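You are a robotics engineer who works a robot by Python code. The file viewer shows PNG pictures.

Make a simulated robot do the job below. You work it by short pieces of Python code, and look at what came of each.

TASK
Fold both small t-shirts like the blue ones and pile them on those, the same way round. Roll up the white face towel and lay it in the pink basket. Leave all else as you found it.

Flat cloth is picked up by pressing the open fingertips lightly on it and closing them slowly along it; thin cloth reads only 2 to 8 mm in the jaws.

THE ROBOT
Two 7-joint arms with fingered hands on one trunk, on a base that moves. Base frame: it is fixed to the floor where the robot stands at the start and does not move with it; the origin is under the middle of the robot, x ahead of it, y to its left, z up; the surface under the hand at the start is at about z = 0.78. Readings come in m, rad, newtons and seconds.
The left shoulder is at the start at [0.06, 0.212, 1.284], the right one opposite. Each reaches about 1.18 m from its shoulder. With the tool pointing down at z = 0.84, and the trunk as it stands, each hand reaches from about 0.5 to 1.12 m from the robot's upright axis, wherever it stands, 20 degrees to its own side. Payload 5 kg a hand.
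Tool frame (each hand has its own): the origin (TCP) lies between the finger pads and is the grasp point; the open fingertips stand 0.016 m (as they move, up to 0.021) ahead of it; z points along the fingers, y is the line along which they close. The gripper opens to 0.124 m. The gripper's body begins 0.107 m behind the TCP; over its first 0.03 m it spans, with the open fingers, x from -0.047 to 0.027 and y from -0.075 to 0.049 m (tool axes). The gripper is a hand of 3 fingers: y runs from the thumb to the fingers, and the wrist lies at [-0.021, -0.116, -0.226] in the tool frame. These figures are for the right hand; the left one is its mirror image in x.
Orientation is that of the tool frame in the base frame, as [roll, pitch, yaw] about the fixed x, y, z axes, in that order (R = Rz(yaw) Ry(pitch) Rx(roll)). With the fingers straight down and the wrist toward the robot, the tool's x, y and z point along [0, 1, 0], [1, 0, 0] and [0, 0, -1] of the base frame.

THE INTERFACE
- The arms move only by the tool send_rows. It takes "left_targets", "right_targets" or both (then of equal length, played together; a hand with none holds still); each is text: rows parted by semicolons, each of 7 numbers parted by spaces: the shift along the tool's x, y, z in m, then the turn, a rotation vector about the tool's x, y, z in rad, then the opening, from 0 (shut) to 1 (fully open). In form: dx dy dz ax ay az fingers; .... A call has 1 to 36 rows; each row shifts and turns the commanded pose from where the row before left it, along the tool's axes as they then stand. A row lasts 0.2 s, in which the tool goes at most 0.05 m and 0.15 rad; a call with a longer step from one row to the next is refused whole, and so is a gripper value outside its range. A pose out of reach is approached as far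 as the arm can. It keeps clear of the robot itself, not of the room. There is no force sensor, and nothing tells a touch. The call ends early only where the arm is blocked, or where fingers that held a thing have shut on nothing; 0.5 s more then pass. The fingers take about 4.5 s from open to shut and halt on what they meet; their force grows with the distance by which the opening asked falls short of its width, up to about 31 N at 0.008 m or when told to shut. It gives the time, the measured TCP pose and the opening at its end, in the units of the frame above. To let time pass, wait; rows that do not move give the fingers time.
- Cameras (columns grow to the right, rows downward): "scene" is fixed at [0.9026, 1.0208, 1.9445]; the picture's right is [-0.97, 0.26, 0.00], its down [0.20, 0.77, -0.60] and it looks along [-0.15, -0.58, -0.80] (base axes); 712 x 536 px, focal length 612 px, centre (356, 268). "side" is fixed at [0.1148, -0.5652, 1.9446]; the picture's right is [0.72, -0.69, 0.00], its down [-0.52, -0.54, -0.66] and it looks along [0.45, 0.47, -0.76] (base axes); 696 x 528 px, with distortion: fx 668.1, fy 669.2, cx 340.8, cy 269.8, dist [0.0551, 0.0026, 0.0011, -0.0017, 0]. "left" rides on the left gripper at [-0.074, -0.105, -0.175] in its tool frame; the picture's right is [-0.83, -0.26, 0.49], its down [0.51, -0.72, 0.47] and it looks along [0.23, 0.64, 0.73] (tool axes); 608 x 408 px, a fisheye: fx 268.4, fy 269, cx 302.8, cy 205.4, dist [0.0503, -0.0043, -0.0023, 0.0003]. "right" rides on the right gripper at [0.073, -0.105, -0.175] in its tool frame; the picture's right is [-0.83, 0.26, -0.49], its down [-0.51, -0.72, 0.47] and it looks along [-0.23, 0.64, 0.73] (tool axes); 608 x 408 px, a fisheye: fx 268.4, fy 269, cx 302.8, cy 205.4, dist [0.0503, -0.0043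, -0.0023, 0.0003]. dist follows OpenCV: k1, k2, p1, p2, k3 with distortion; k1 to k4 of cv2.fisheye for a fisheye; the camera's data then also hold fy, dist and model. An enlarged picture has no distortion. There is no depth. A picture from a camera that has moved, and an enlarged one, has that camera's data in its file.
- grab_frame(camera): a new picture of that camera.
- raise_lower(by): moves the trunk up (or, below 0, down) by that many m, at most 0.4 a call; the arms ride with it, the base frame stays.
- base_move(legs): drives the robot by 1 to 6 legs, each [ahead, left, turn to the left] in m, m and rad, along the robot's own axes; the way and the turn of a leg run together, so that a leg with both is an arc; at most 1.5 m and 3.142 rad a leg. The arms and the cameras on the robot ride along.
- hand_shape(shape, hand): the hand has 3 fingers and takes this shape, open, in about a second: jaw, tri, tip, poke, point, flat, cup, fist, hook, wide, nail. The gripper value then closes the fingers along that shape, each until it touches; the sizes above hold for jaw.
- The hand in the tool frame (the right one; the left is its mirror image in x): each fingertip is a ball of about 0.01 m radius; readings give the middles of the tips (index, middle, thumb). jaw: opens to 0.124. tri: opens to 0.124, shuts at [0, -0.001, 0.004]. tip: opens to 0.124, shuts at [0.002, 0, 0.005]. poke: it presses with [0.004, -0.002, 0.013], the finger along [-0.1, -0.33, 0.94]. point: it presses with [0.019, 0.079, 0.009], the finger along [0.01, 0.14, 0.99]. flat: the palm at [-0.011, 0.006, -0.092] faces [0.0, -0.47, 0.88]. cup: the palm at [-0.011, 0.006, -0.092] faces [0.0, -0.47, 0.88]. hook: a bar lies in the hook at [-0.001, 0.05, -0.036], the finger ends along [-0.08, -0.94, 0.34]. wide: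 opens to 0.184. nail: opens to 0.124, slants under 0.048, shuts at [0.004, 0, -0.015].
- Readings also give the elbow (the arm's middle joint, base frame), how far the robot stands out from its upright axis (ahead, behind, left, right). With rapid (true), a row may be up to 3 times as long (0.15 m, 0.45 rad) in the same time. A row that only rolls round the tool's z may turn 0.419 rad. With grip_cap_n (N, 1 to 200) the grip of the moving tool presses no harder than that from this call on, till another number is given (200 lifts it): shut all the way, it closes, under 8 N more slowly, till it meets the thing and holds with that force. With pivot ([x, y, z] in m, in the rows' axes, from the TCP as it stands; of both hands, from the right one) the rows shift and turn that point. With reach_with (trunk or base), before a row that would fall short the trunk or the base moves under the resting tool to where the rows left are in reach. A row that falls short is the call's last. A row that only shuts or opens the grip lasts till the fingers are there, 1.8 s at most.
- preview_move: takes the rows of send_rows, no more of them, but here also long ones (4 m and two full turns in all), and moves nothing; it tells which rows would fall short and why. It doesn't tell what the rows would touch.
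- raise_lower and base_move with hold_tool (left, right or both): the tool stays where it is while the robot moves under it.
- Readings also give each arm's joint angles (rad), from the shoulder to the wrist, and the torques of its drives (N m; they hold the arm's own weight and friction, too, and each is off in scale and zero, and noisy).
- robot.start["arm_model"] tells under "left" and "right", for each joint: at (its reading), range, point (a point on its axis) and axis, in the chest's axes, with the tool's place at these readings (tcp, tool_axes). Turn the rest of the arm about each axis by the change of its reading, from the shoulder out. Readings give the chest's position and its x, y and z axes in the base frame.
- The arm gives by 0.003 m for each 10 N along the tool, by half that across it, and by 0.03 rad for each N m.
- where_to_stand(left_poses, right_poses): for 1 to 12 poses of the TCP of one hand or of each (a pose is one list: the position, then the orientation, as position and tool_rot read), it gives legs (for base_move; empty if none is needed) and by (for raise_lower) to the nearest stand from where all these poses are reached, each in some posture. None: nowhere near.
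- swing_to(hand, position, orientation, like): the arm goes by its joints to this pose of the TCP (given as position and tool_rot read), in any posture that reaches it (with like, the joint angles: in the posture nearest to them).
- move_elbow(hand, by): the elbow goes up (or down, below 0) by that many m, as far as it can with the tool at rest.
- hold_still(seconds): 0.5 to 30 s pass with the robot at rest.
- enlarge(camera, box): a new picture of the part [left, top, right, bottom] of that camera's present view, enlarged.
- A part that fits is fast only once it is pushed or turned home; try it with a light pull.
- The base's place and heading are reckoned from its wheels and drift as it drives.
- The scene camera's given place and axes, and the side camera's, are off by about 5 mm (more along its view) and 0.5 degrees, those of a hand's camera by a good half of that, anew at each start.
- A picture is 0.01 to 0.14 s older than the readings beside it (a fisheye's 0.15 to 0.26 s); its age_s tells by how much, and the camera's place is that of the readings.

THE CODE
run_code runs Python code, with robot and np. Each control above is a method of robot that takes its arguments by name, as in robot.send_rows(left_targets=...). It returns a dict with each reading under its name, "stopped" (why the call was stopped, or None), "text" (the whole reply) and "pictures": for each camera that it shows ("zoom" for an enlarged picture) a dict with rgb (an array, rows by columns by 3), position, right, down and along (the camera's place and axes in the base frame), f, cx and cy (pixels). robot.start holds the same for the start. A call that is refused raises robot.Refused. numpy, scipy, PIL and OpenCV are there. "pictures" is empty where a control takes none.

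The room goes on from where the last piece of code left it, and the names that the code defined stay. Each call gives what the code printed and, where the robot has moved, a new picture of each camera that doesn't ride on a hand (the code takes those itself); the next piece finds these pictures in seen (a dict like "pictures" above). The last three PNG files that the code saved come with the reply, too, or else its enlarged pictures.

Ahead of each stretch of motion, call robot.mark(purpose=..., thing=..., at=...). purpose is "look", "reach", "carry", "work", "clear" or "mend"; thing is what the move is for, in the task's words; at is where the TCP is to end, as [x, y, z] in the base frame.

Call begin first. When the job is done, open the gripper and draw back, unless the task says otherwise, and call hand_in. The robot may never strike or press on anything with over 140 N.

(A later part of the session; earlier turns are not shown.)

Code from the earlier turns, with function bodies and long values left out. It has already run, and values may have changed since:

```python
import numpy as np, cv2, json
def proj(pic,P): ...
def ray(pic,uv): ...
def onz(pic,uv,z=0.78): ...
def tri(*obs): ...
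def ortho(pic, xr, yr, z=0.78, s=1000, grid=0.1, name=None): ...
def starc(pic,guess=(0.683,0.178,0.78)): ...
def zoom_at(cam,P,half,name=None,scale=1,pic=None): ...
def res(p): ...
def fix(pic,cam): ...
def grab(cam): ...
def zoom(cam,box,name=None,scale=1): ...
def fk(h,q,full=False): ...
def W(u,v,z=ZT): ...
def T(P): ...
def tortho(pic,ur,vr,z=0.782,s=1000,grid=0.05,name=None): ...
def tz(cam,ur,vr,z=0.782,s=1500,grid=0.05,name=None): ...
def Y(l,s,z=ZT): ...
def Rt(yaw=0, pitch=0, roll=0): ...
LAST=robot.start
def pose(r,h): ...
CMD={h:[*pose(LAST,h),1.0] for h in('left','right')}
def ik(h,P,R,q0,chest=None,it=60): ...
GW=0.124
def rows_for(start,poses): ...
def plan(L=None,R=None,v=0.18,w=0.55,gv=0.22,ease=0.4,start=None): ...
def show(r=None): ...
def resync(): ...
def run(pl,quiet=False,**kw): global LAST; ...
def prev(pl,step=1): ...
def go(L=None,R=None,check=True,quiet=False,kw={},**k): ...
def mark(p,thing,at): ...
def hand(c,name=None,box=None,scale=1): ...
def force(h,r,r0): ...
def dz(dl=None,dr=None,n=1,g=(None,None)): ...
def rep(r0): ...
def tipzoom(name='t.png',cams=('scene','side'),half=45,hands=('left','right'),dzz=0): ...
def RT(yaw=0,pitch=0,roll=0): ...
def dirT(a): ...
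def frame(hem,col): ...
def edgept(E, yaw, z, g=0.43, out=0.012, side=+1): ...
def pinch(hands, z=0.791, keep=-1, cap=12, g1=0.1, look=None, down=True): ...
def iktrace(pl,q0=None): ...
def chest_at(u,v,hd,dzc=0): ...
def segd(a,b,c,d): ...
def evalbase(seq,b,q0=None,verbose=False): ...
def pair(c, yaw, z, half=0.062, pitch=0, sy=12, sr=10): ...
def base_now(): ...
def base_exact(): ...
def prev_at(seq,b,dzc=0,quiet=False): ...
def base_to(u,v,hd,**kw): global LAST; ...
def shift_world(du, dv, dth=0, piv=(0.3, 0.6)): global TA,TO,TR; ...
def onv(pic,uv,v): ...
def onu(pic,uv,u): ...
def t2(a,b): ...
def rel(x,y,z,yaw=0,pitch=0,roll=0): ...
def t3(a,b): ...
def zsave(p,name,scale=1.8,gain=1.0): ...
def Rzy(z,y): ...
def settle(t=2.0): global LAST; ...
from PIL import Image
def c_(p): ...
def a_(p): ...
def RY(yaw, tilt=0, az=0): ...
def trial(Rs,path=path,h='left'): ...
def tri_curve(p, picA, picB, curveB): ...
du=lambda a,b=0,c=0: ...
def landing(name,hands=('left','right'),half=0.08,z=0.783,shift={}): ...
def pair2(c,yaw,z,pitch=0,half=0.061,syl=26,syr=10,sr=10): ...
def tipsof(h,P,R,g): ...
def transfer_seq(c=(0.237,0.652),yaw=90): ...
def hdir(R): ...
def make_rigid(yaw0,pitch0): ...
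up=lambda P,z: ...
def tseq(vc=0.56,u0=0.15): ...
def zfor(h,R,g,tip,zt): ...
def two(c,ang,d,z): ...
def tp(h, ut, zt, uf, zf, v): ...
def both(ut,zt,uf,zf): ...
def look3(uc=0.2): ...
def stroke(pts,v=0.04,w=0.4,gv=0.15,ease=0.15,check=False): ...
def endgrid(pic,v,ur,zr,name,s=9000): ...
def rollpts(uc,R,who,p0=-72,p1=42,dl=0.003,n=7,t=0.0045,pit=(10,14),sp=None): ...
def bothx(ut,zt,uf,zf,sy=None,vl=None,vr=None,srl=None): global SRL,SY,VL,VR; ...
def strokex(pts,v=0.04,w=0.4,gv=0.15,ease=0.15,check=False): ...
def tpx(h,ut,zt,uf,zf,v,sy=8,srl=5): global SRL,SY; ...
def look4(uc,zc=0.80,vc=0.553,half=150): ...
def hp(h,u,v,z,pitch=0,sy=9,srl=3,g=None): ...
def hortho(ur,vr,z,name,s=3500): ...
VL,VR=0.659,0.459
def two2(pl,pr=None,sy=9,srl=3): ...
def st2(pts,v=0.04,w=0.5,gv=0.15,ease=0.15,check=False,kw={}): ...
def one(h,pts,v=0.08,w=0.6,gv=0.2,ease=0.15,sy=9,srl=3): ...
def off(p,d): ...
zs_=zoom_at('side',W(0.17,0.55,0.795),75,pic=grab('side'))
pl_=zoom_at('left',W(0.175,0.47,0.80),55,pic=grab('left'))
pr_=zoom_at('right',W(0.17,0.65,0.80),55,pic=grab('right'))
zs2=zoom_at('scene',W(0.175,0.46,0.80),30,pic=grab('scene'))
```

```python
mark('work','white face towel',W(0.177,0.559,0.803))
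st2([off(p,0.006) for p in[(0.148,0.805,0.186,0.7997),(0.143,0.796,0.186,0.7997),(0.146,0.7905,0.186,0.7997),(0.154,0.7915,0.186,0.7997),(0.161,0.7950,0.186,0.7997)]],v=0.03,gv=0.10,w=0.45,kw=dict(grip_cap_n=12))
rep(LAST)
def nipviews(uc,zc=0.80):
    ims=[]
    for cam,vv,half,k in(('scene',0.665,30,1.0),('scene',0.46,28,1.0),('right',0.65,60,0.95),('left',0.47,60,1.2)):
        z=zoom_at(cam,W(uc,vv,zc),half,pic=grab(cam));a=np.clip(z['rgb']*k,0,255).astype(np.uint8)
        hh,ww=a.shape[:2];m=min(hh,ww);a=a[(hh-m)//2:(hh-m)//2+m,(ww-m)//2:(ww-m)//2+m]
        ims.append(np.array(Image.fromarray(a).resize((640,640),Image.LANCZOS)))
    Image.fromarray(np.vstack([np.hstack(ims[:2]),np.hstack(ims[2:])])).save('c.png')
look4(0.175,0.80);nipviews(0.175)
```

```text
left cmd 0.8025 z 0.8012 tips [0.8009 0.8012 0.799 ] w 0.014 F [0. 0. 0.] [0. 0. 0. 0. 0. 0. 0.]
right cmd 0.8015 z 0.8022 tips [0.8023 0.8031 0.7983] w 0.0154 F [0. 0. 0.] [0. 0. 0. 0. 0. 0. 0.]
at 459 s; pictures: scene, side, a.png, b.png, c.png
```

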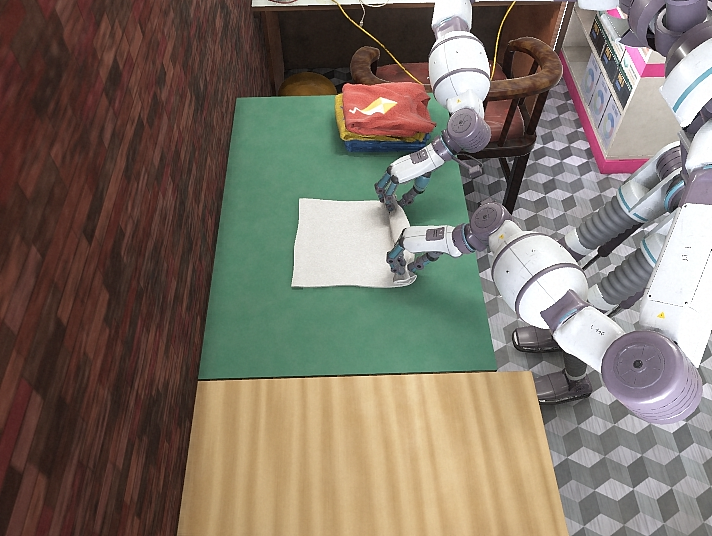

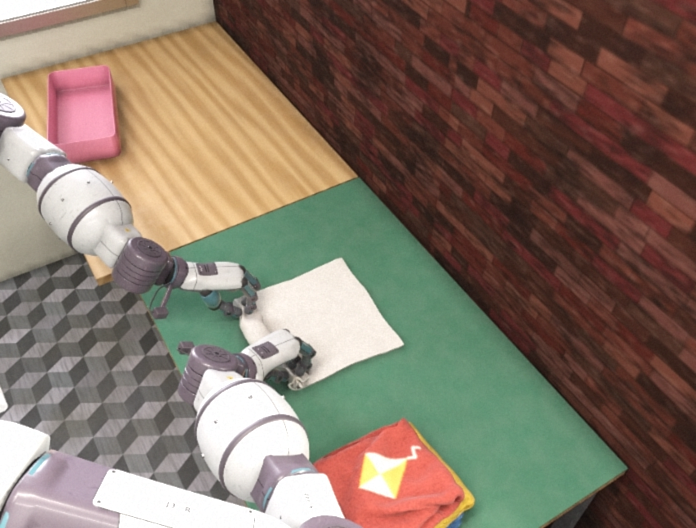

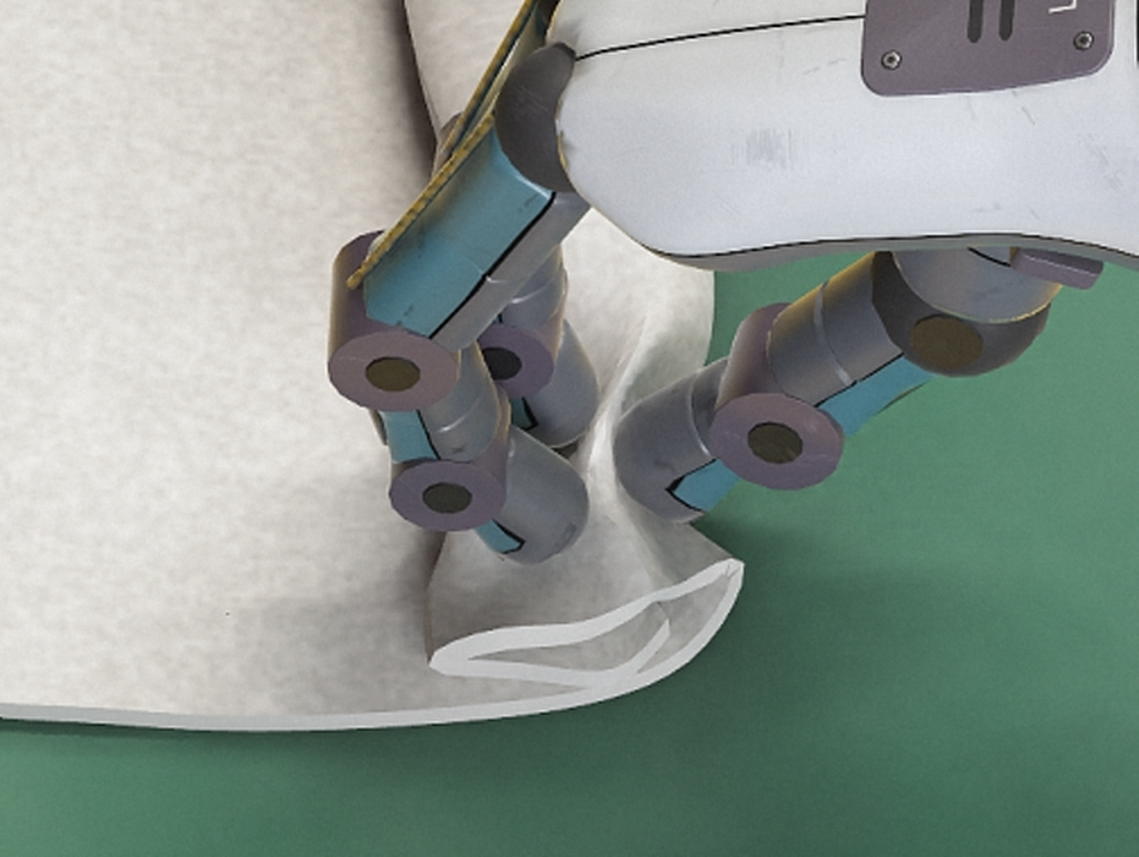

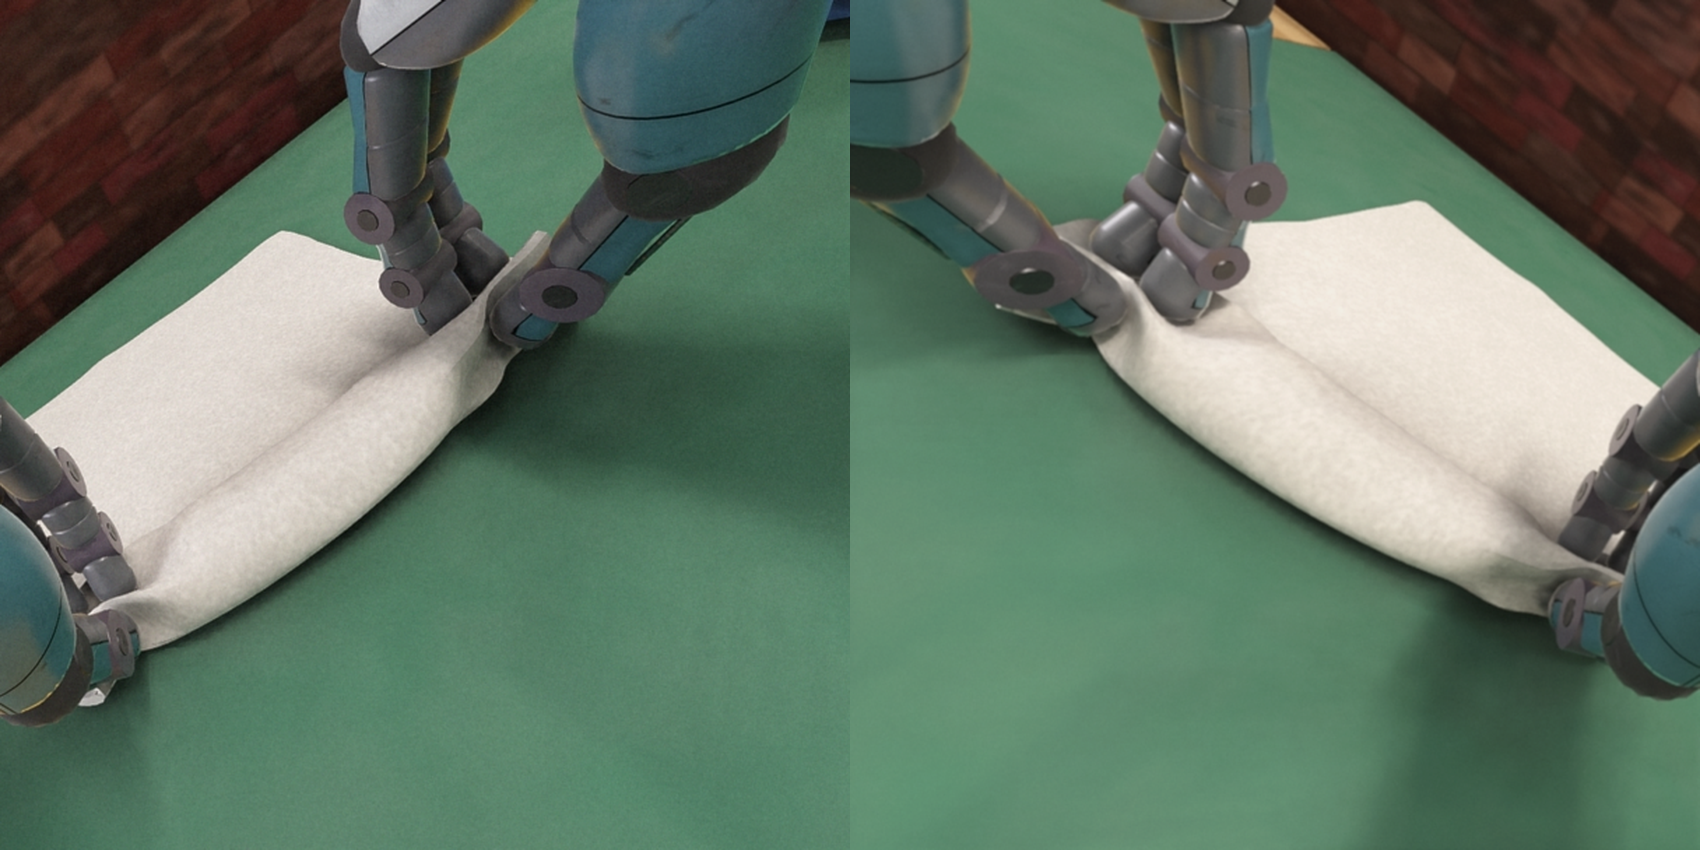

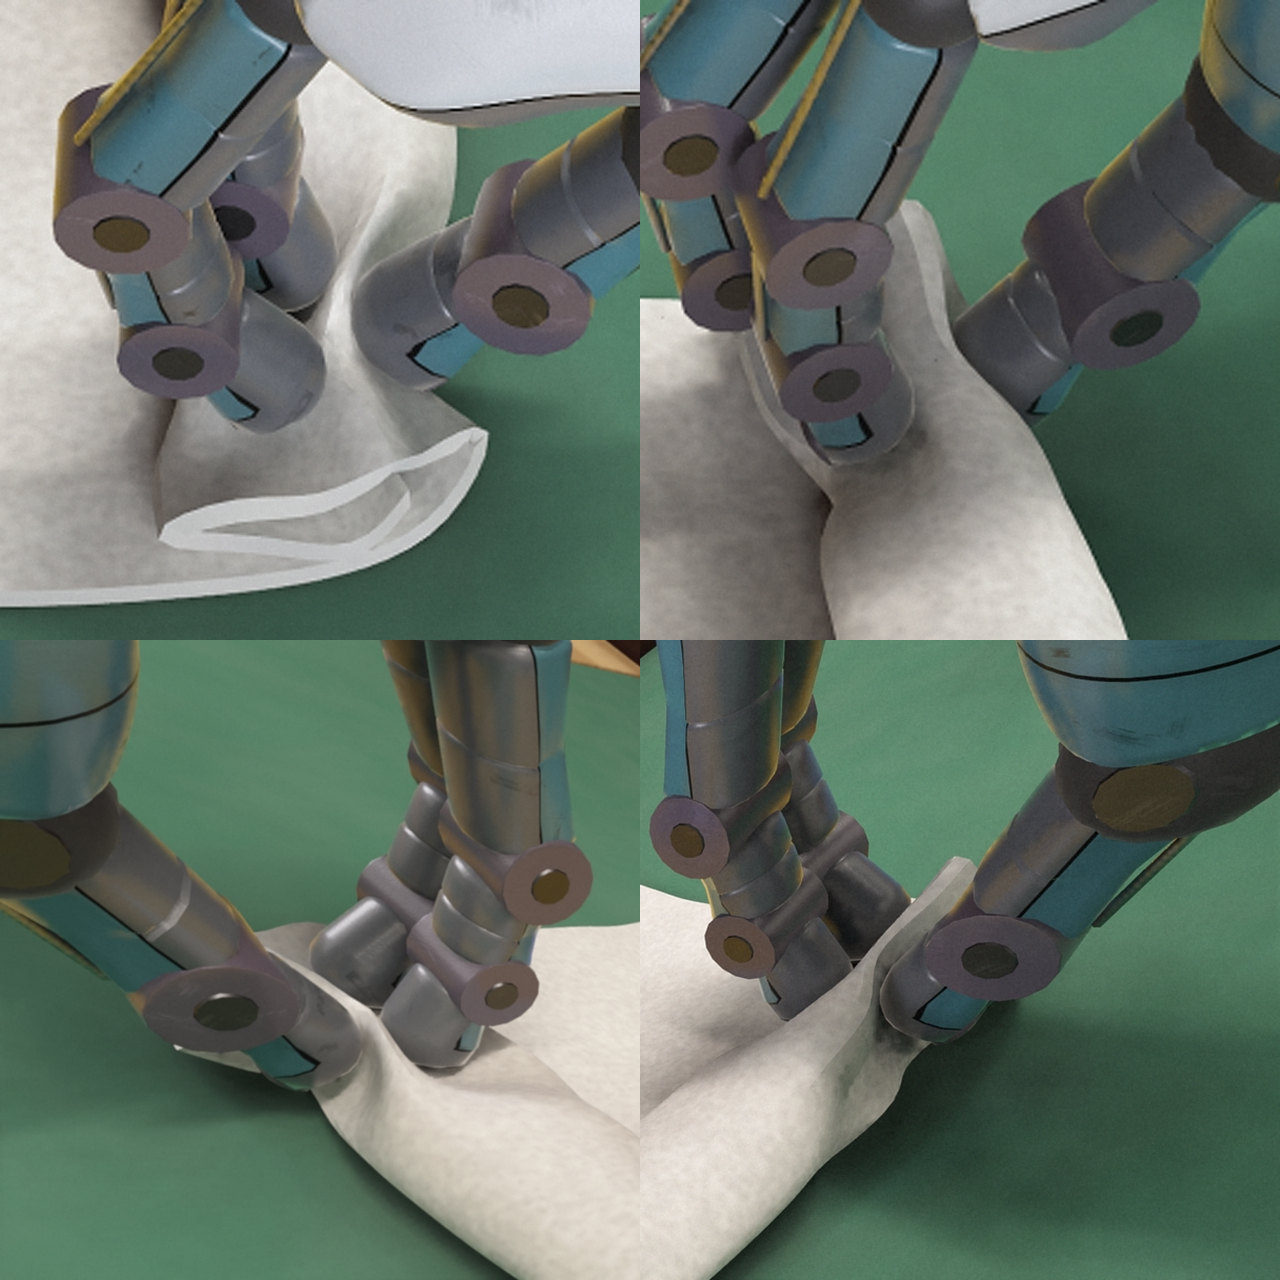

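```python
PL,PR=T(CMD['left'][0]),T(CMD['right'][0]);print(PL,PR)
mark('work','white face towel',W(0.195,0.559,0.823))
Lp=[hp('left',0.176,0.660,0.812,6,9,3,0.0),hp('left',0.190,0.662,0.823,-10,11,3,0.0)]
Rp=[hp('right',0.183,0.458,0.811,6,9,3,0.0),hp('right',0.196,0.456,0.822,-10,11,3,0.0)]
go(Lp,Rp,v=0.035,w=0.4,ease=0.2,quiet=True,check=False,kw=dict(grip_cap_n=9));rep(LAST)
look4(0.19,0.81);nipviews(0.19,0.81)
```

```text
[0.17217728 0.659      0.80251993] [0.17917728 0.459      0.80151993]
left cmd 0.8230 z 0.8217 tips [0.8169 0.8144 0.8208] w 0.0078 F [0. 0. 0.] [0. 0. 0. 0. 0. 0. 0.]
right cmd 0.8220 z 0.8214 tips [0.8162 0.8135 0.8215] w 0.0127 F [0. 0. 0.] [0. 0. 0. 0. 0. 0. 0.]
at 461 s; pictures: scene, side, a.png, b.png, c.png
```

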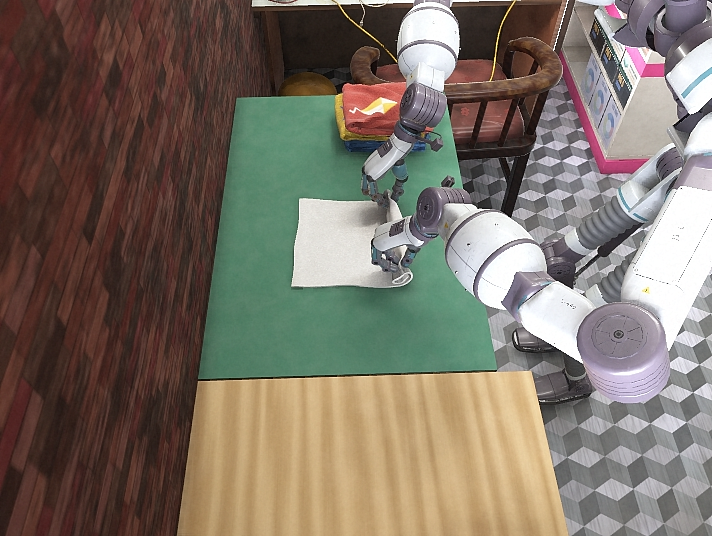

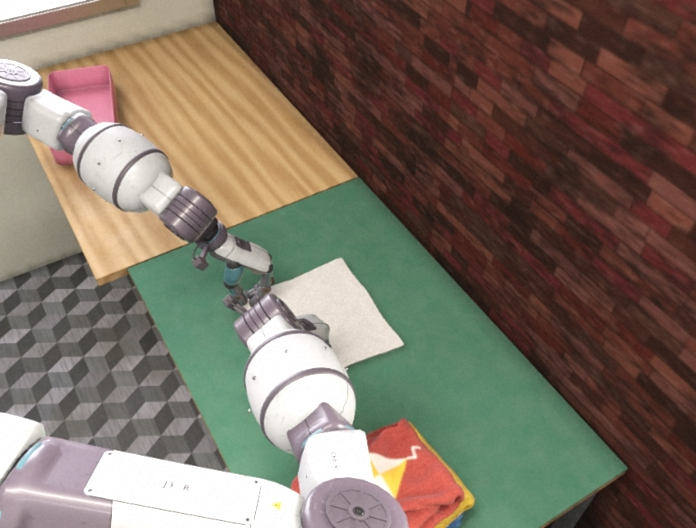

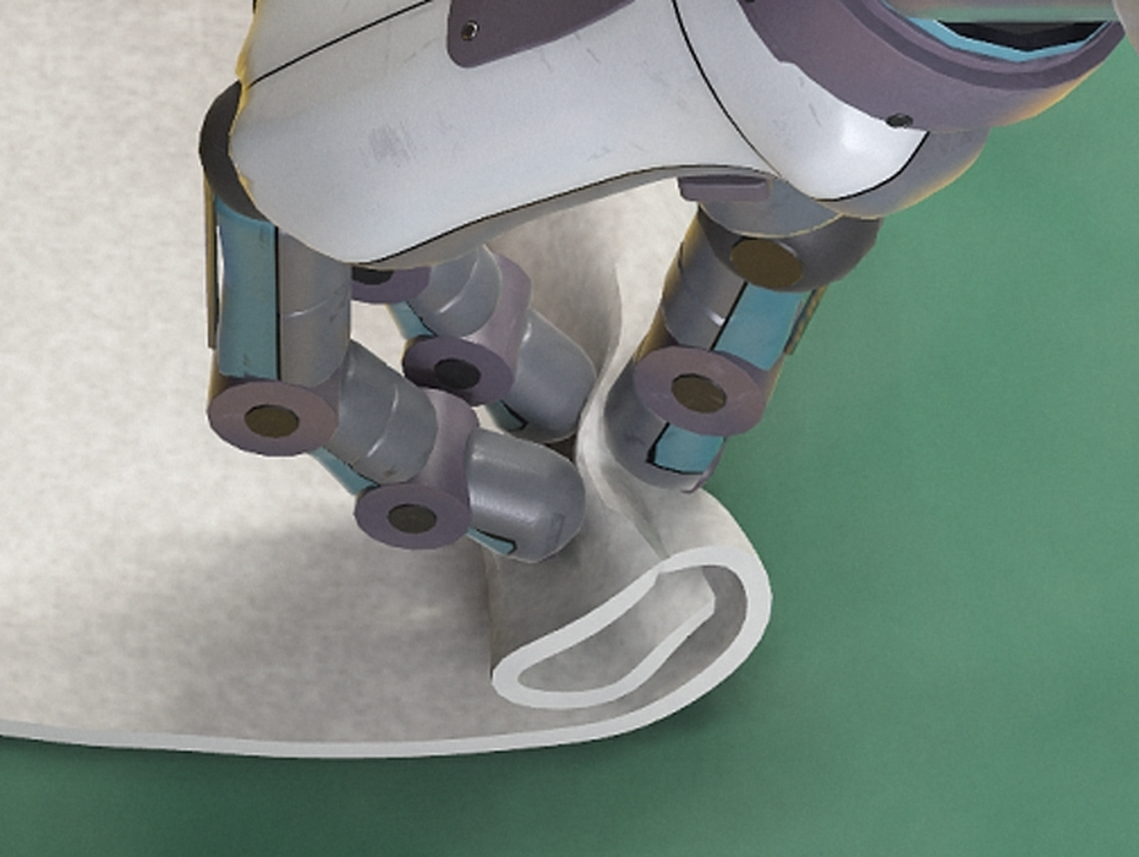

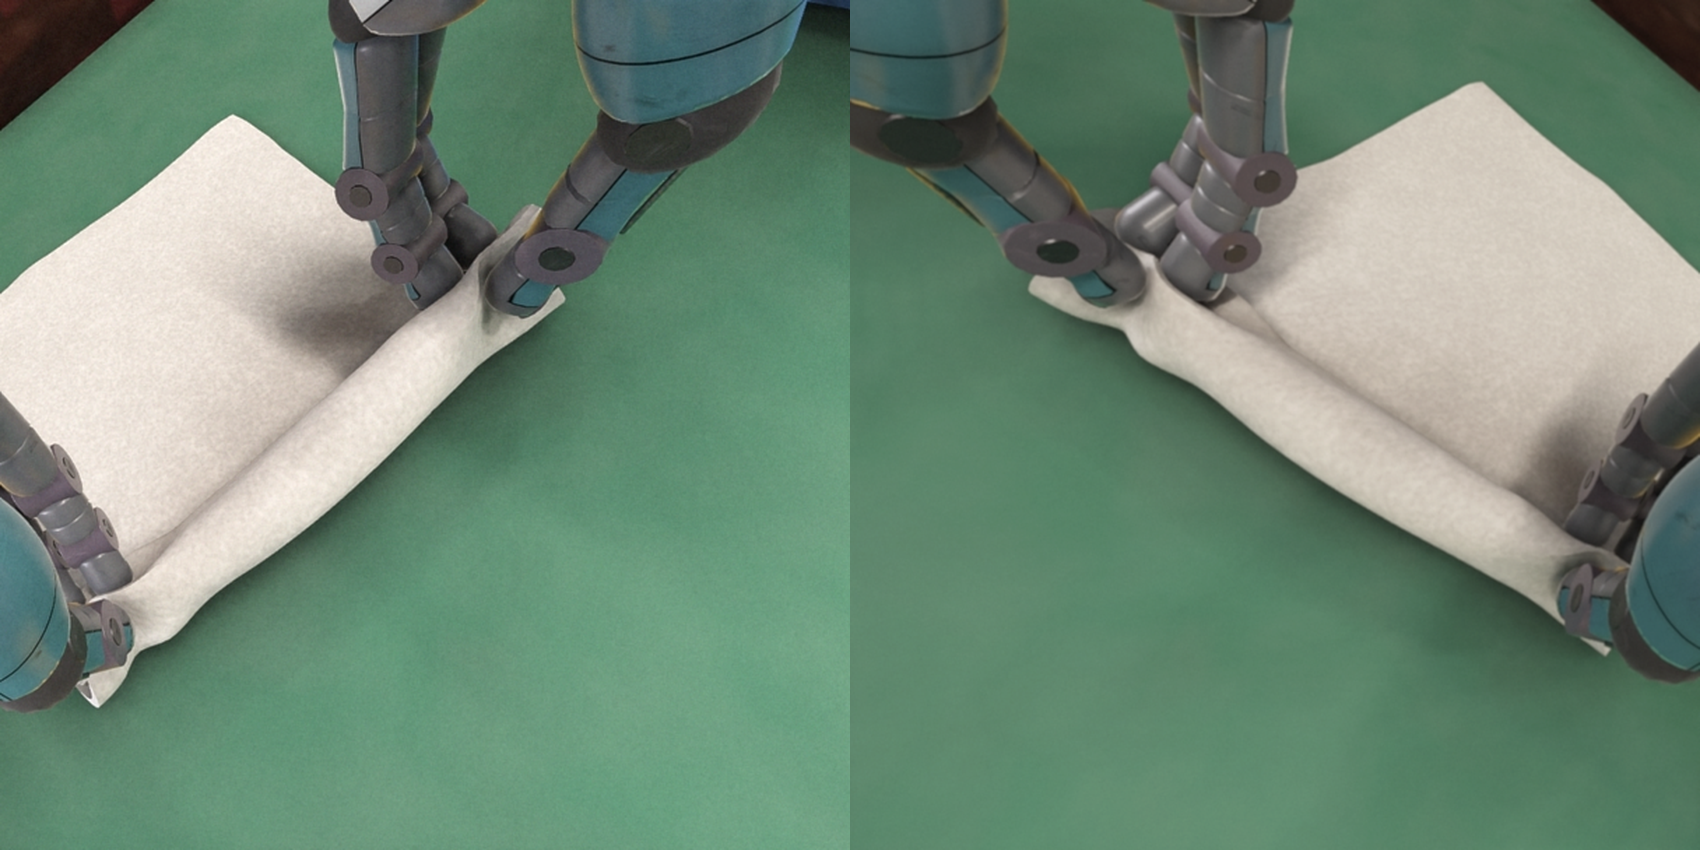

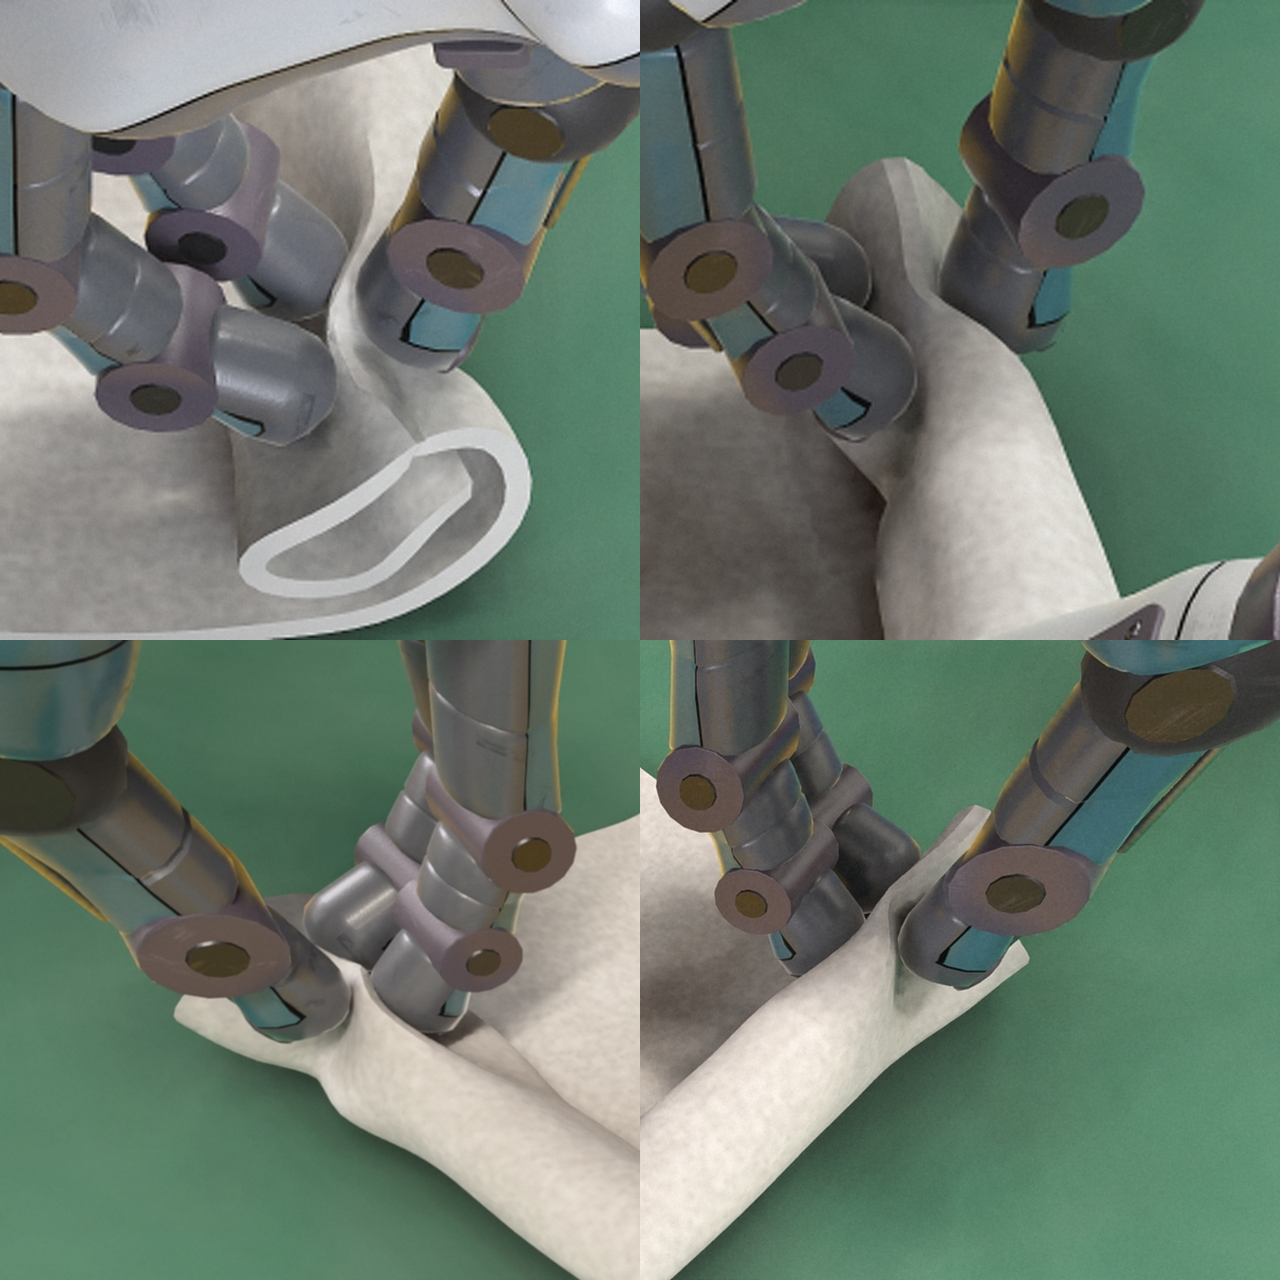

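```python
mark('work','white face towel',W(0.243,0.559,0.811))
Lp=[hp('left',0.203,0.662,0.828,-30,14,3,0.0),hp('left',0.224,0.662,0.824,-37,15,3,0.0),hp('left',0.241,0.662,0.812,-37,15,3,0.0)]
Rp=[hp('right',0.208,0.456,0.826,-30,13,3,0.0),hp('right',0.227,0.456,0.822,-37,13,3,0.0),hp('right',0.243,0.456,0.811,-37,13,3,0.0)]
go(Lp,Rp,v=0.04,w=0.45,ease=0.2,quiet=True,check=True);rep(LAST)
look4(0.225,0.80);nipviews(0.225,0.80)
```

```text
11 rows; every row is in reach
left cmd 0.8120 z 0.8107 tips [0.8027 0.7981 0.8141] w 0.0081 F [0. 0. 0.] [0. 0. 0. 0. 0. 0. 0.]
right cmd 0.8110 z 0.8113 tips [0.8017 0.7967 0.817 ] w 0.0124 F [0. 0. 0.] [0. 0. 0. 0. 0. 0. 0.]
at 464 s; pictures: scene, side, a.png, b.png, c.png
```

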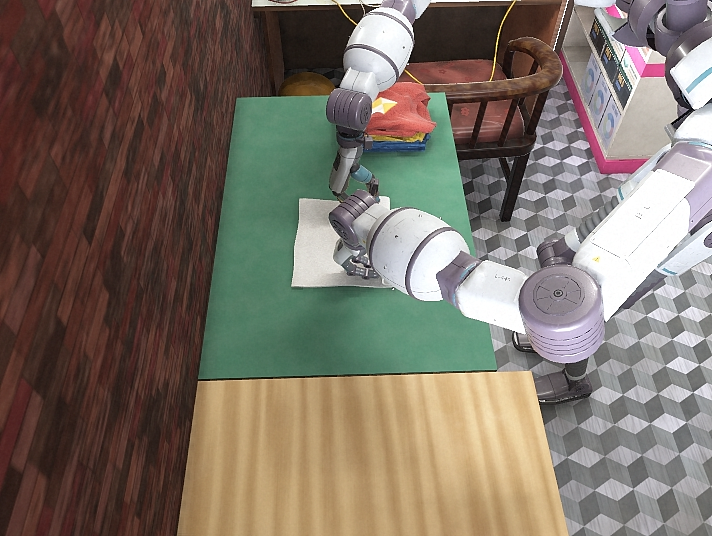

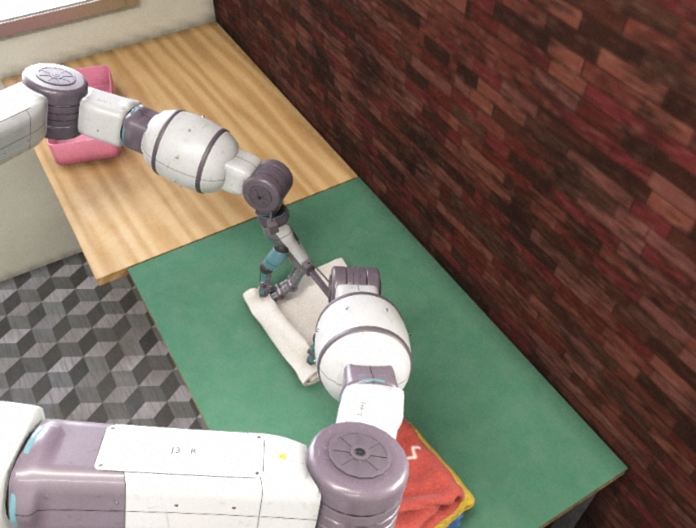

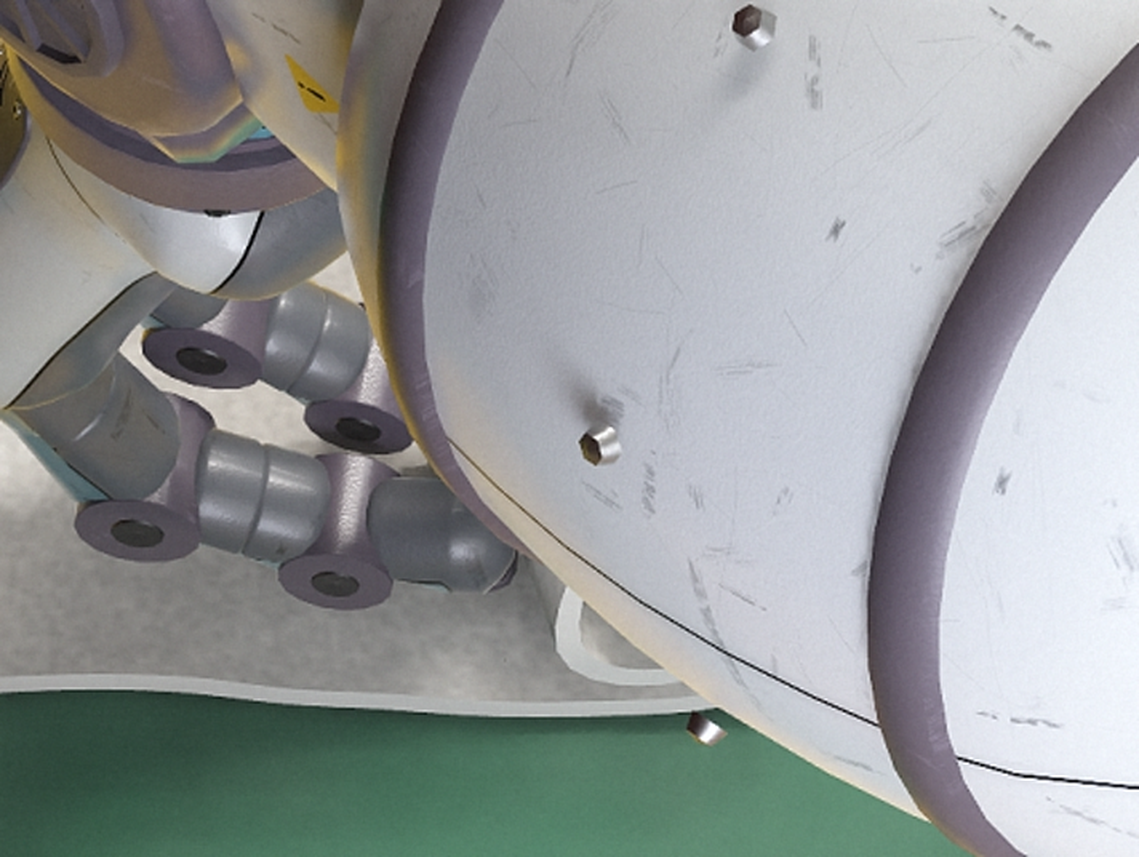

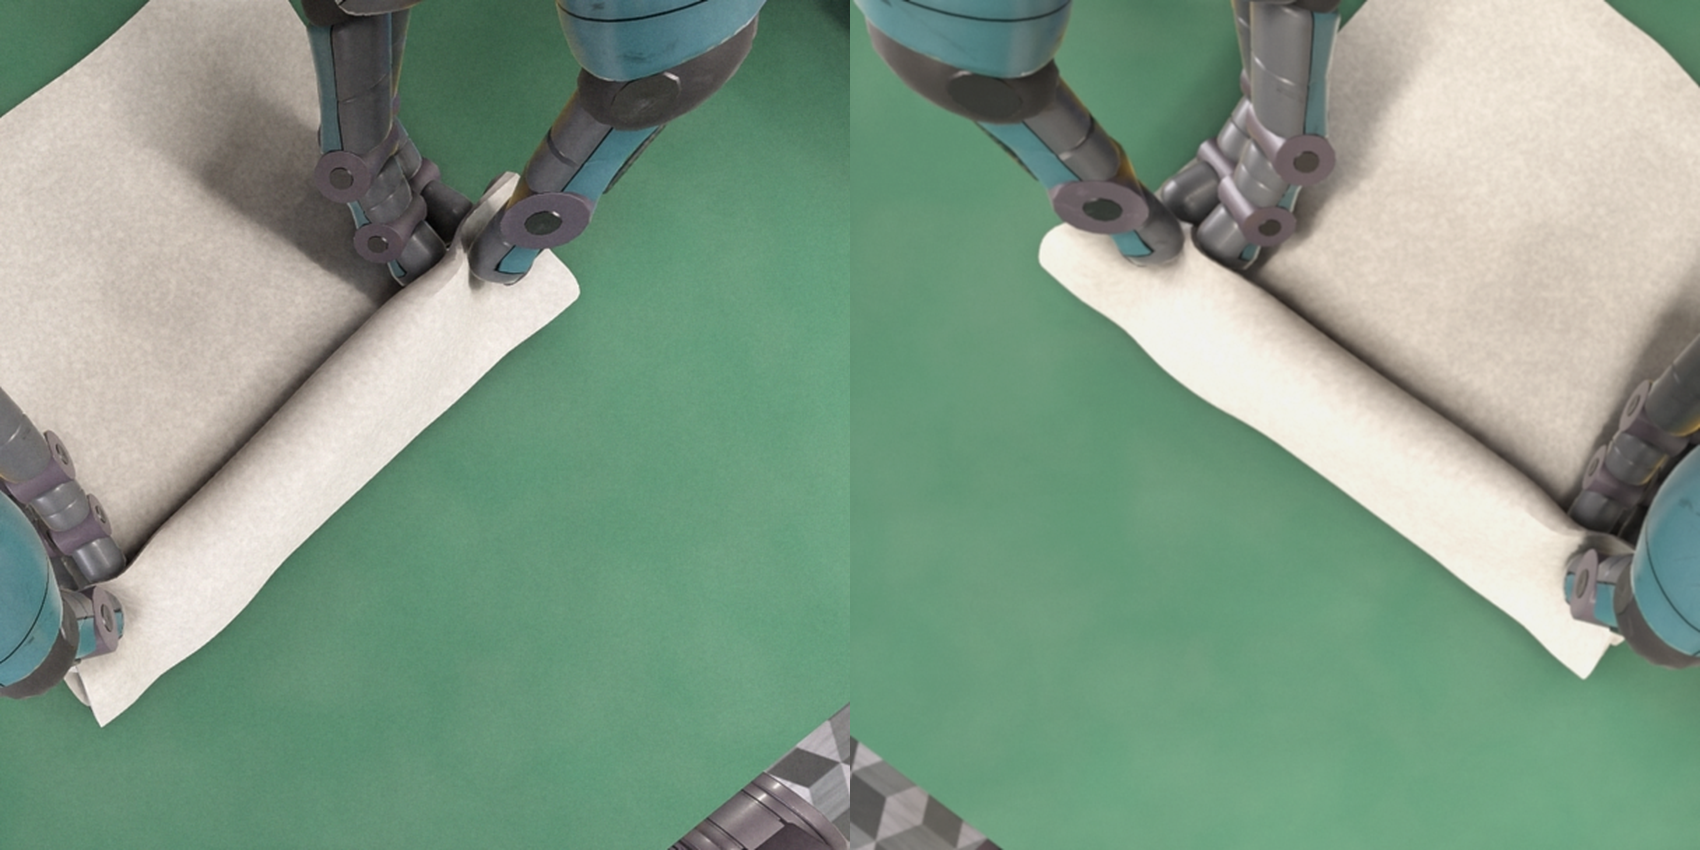

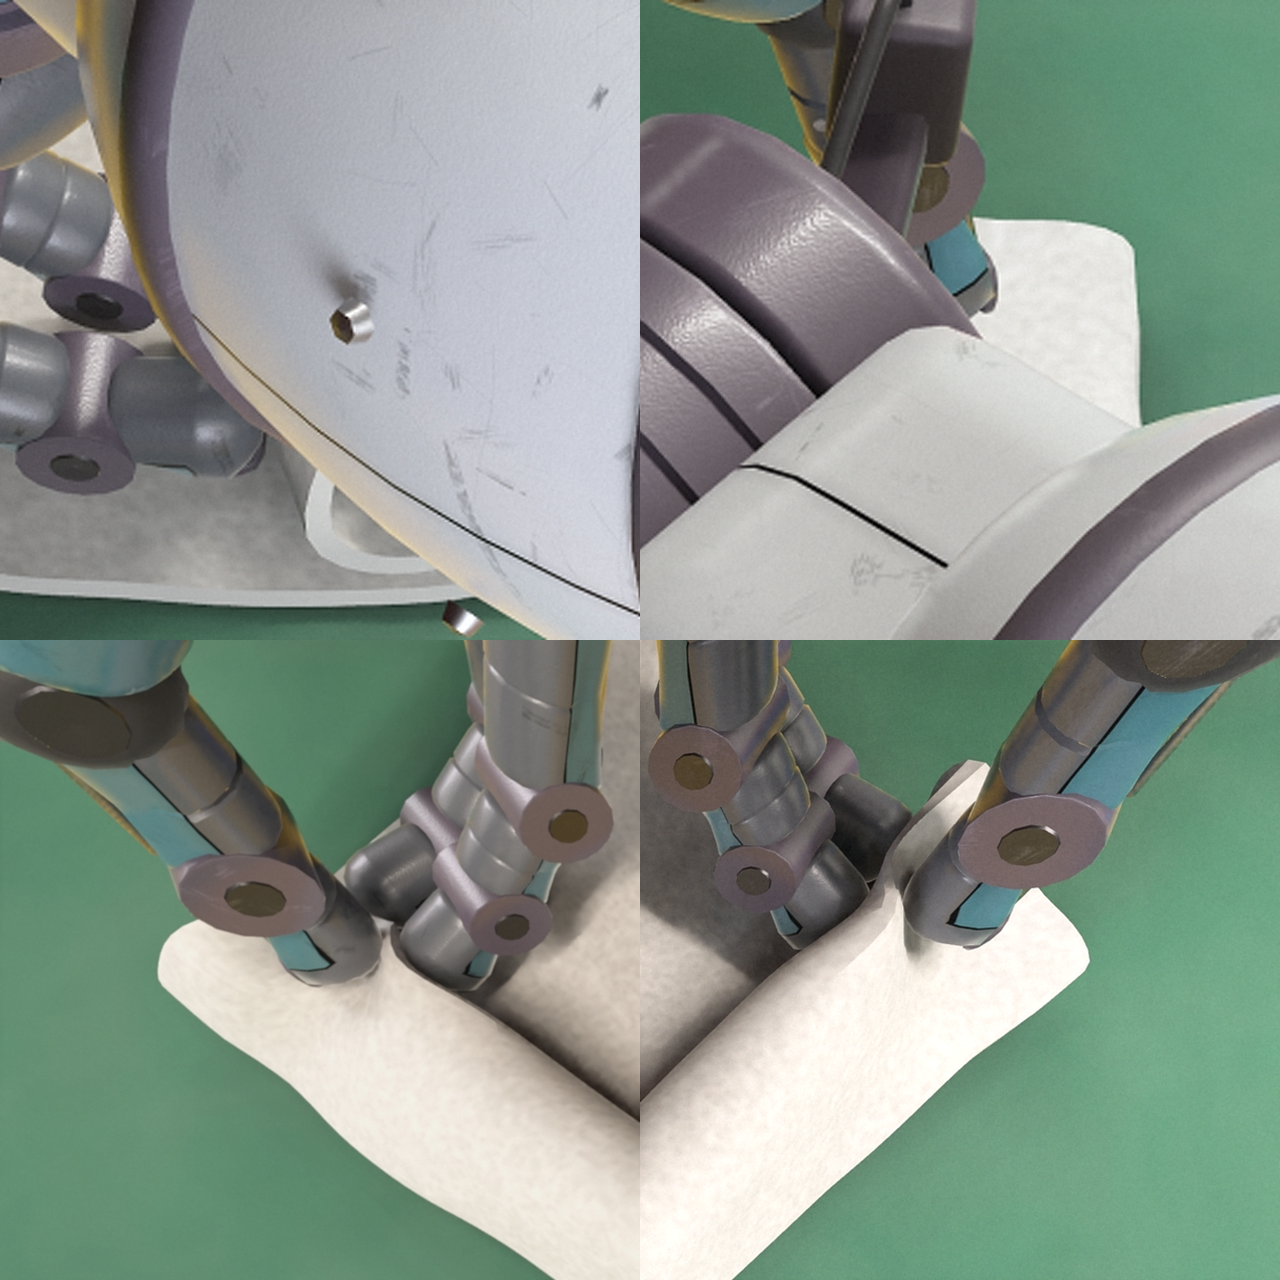

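```python
zs_=zoom_at('side',W(0.215,0.44,0.795),30,pic=grab('side')); zsave(zs_,'a.png',1.5,1.0)
zl_=zoom_at('left',W(0.21,0.69,0.79),40,pic=grab('left'));zr_=zoom_at('right',W(0.21,0.43,0.79),40,pic=grab('right'))
Image.fromarray(np.hstack([np.array(Image.fromarray(np.clip(z['rgb']*k,0,255).astype(np.uint8)).resize((700,700),Image.LANCZOS)) for z,k in((zl_,1.2),(zr_,0.95))])).save('b.png')
hortho((0.15,0.29),(0.39,0.73),0.792,'c.png')
```

```text
at 464 s; pictures: a.png, b.png, c.png
```

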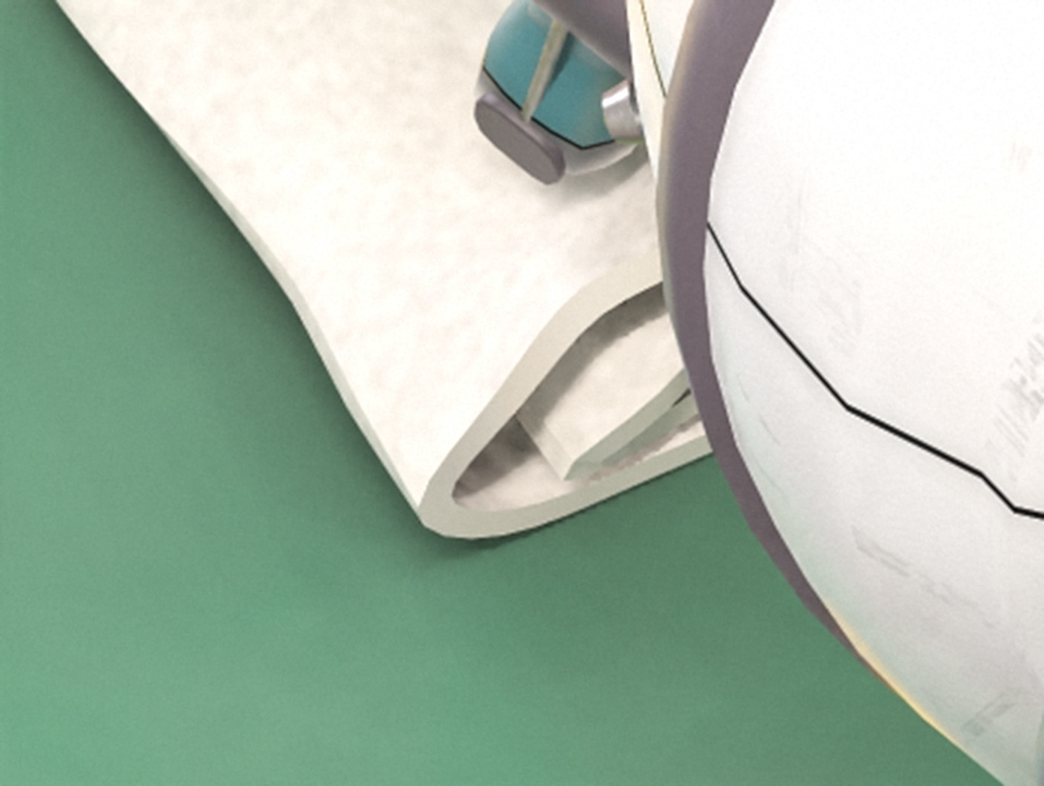

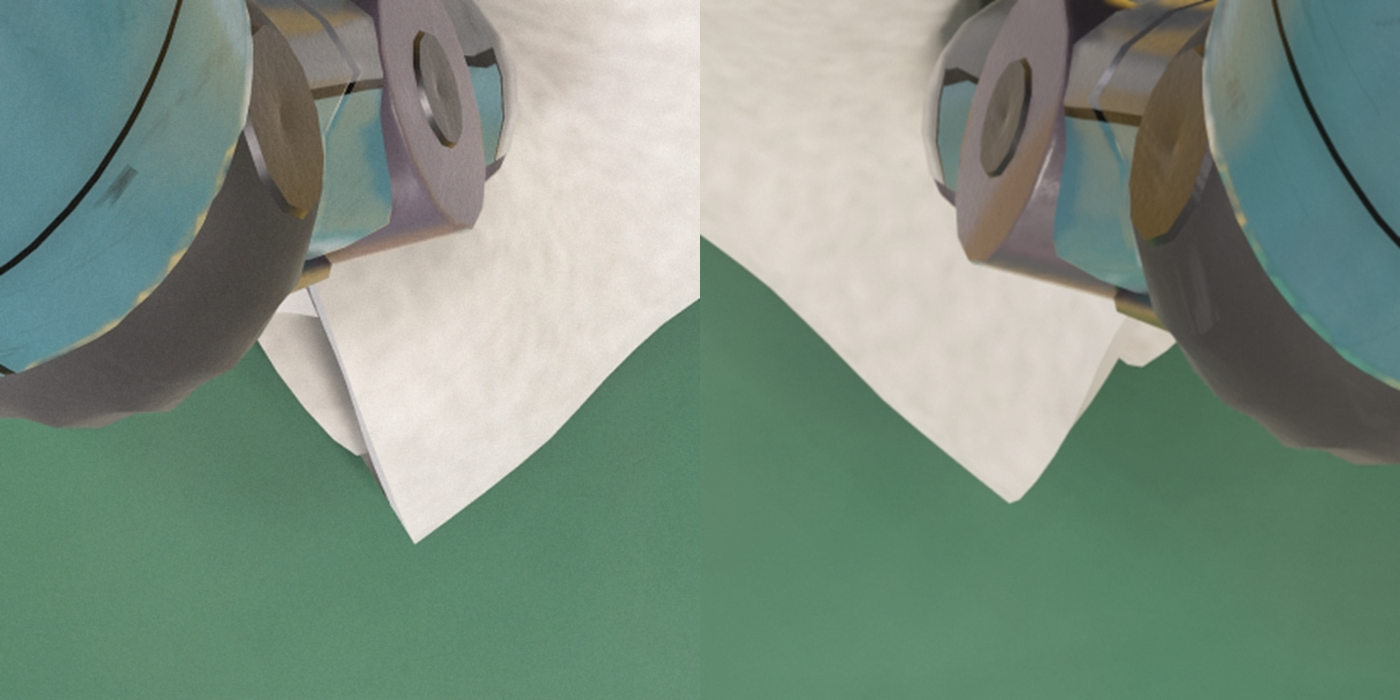

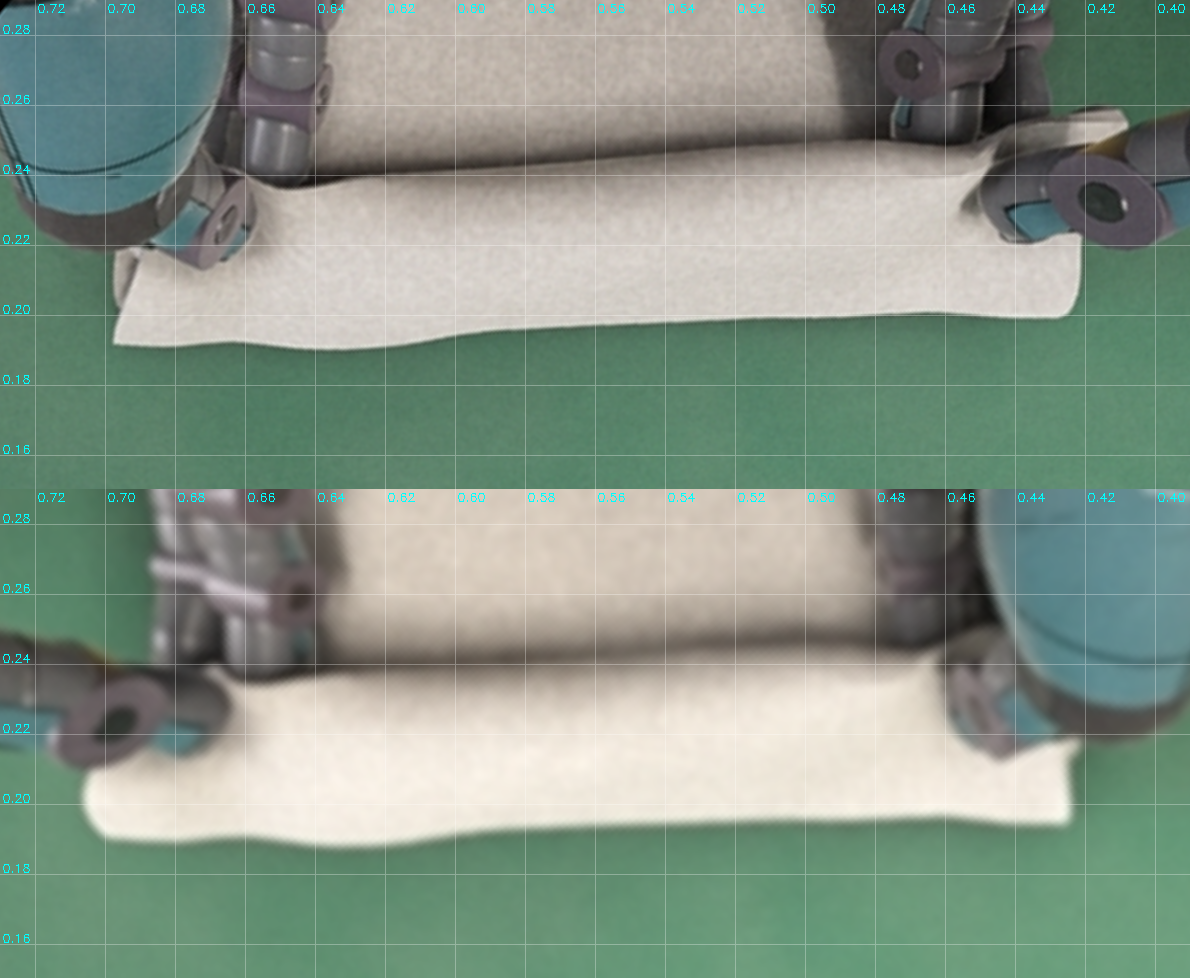

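```python
VL,VR=0.661,0.457
mark('work','white face towel',W(0.25,0.559,0.812))
pts=[((0.229,0.812,0.260,0.798),(0.231,0.813,0.263,0.798),12,3),((0.229,0.8070,0.273,0.801),(0.231,0.8070,0.277,0.801),10,3),((0.228,0.8060,0.274,0.816),(0.230,0.8060,0.277,0.816),9,3)]
st2(pts,v=0.04,w=0.5,gv=0.13,kw=dict(grip_cap_n=12));rep(LAST)
look4(0.225,0.80)
p=tz('scene',(0.15,0.33),(0.38,0.74),0.795,3000,0.02,'c.png')
```

```text
left cmd 0.8162 z 0.8154 tips [0.8162 0.8159 0.8056] w 0.0251 F [0. 0. 0.] [0. 0. 0. 0. 0. 0. 0.]
right cmd 0.8152 z 0.8157 tips [0.8171 0.8159 0.8056] w 0.0262 F [0. 0. 0.] [0. 0. 0. 0. 0. 0. 0.]
at 467 s; pictures: scene, side, a.png, b.png, c.png
```

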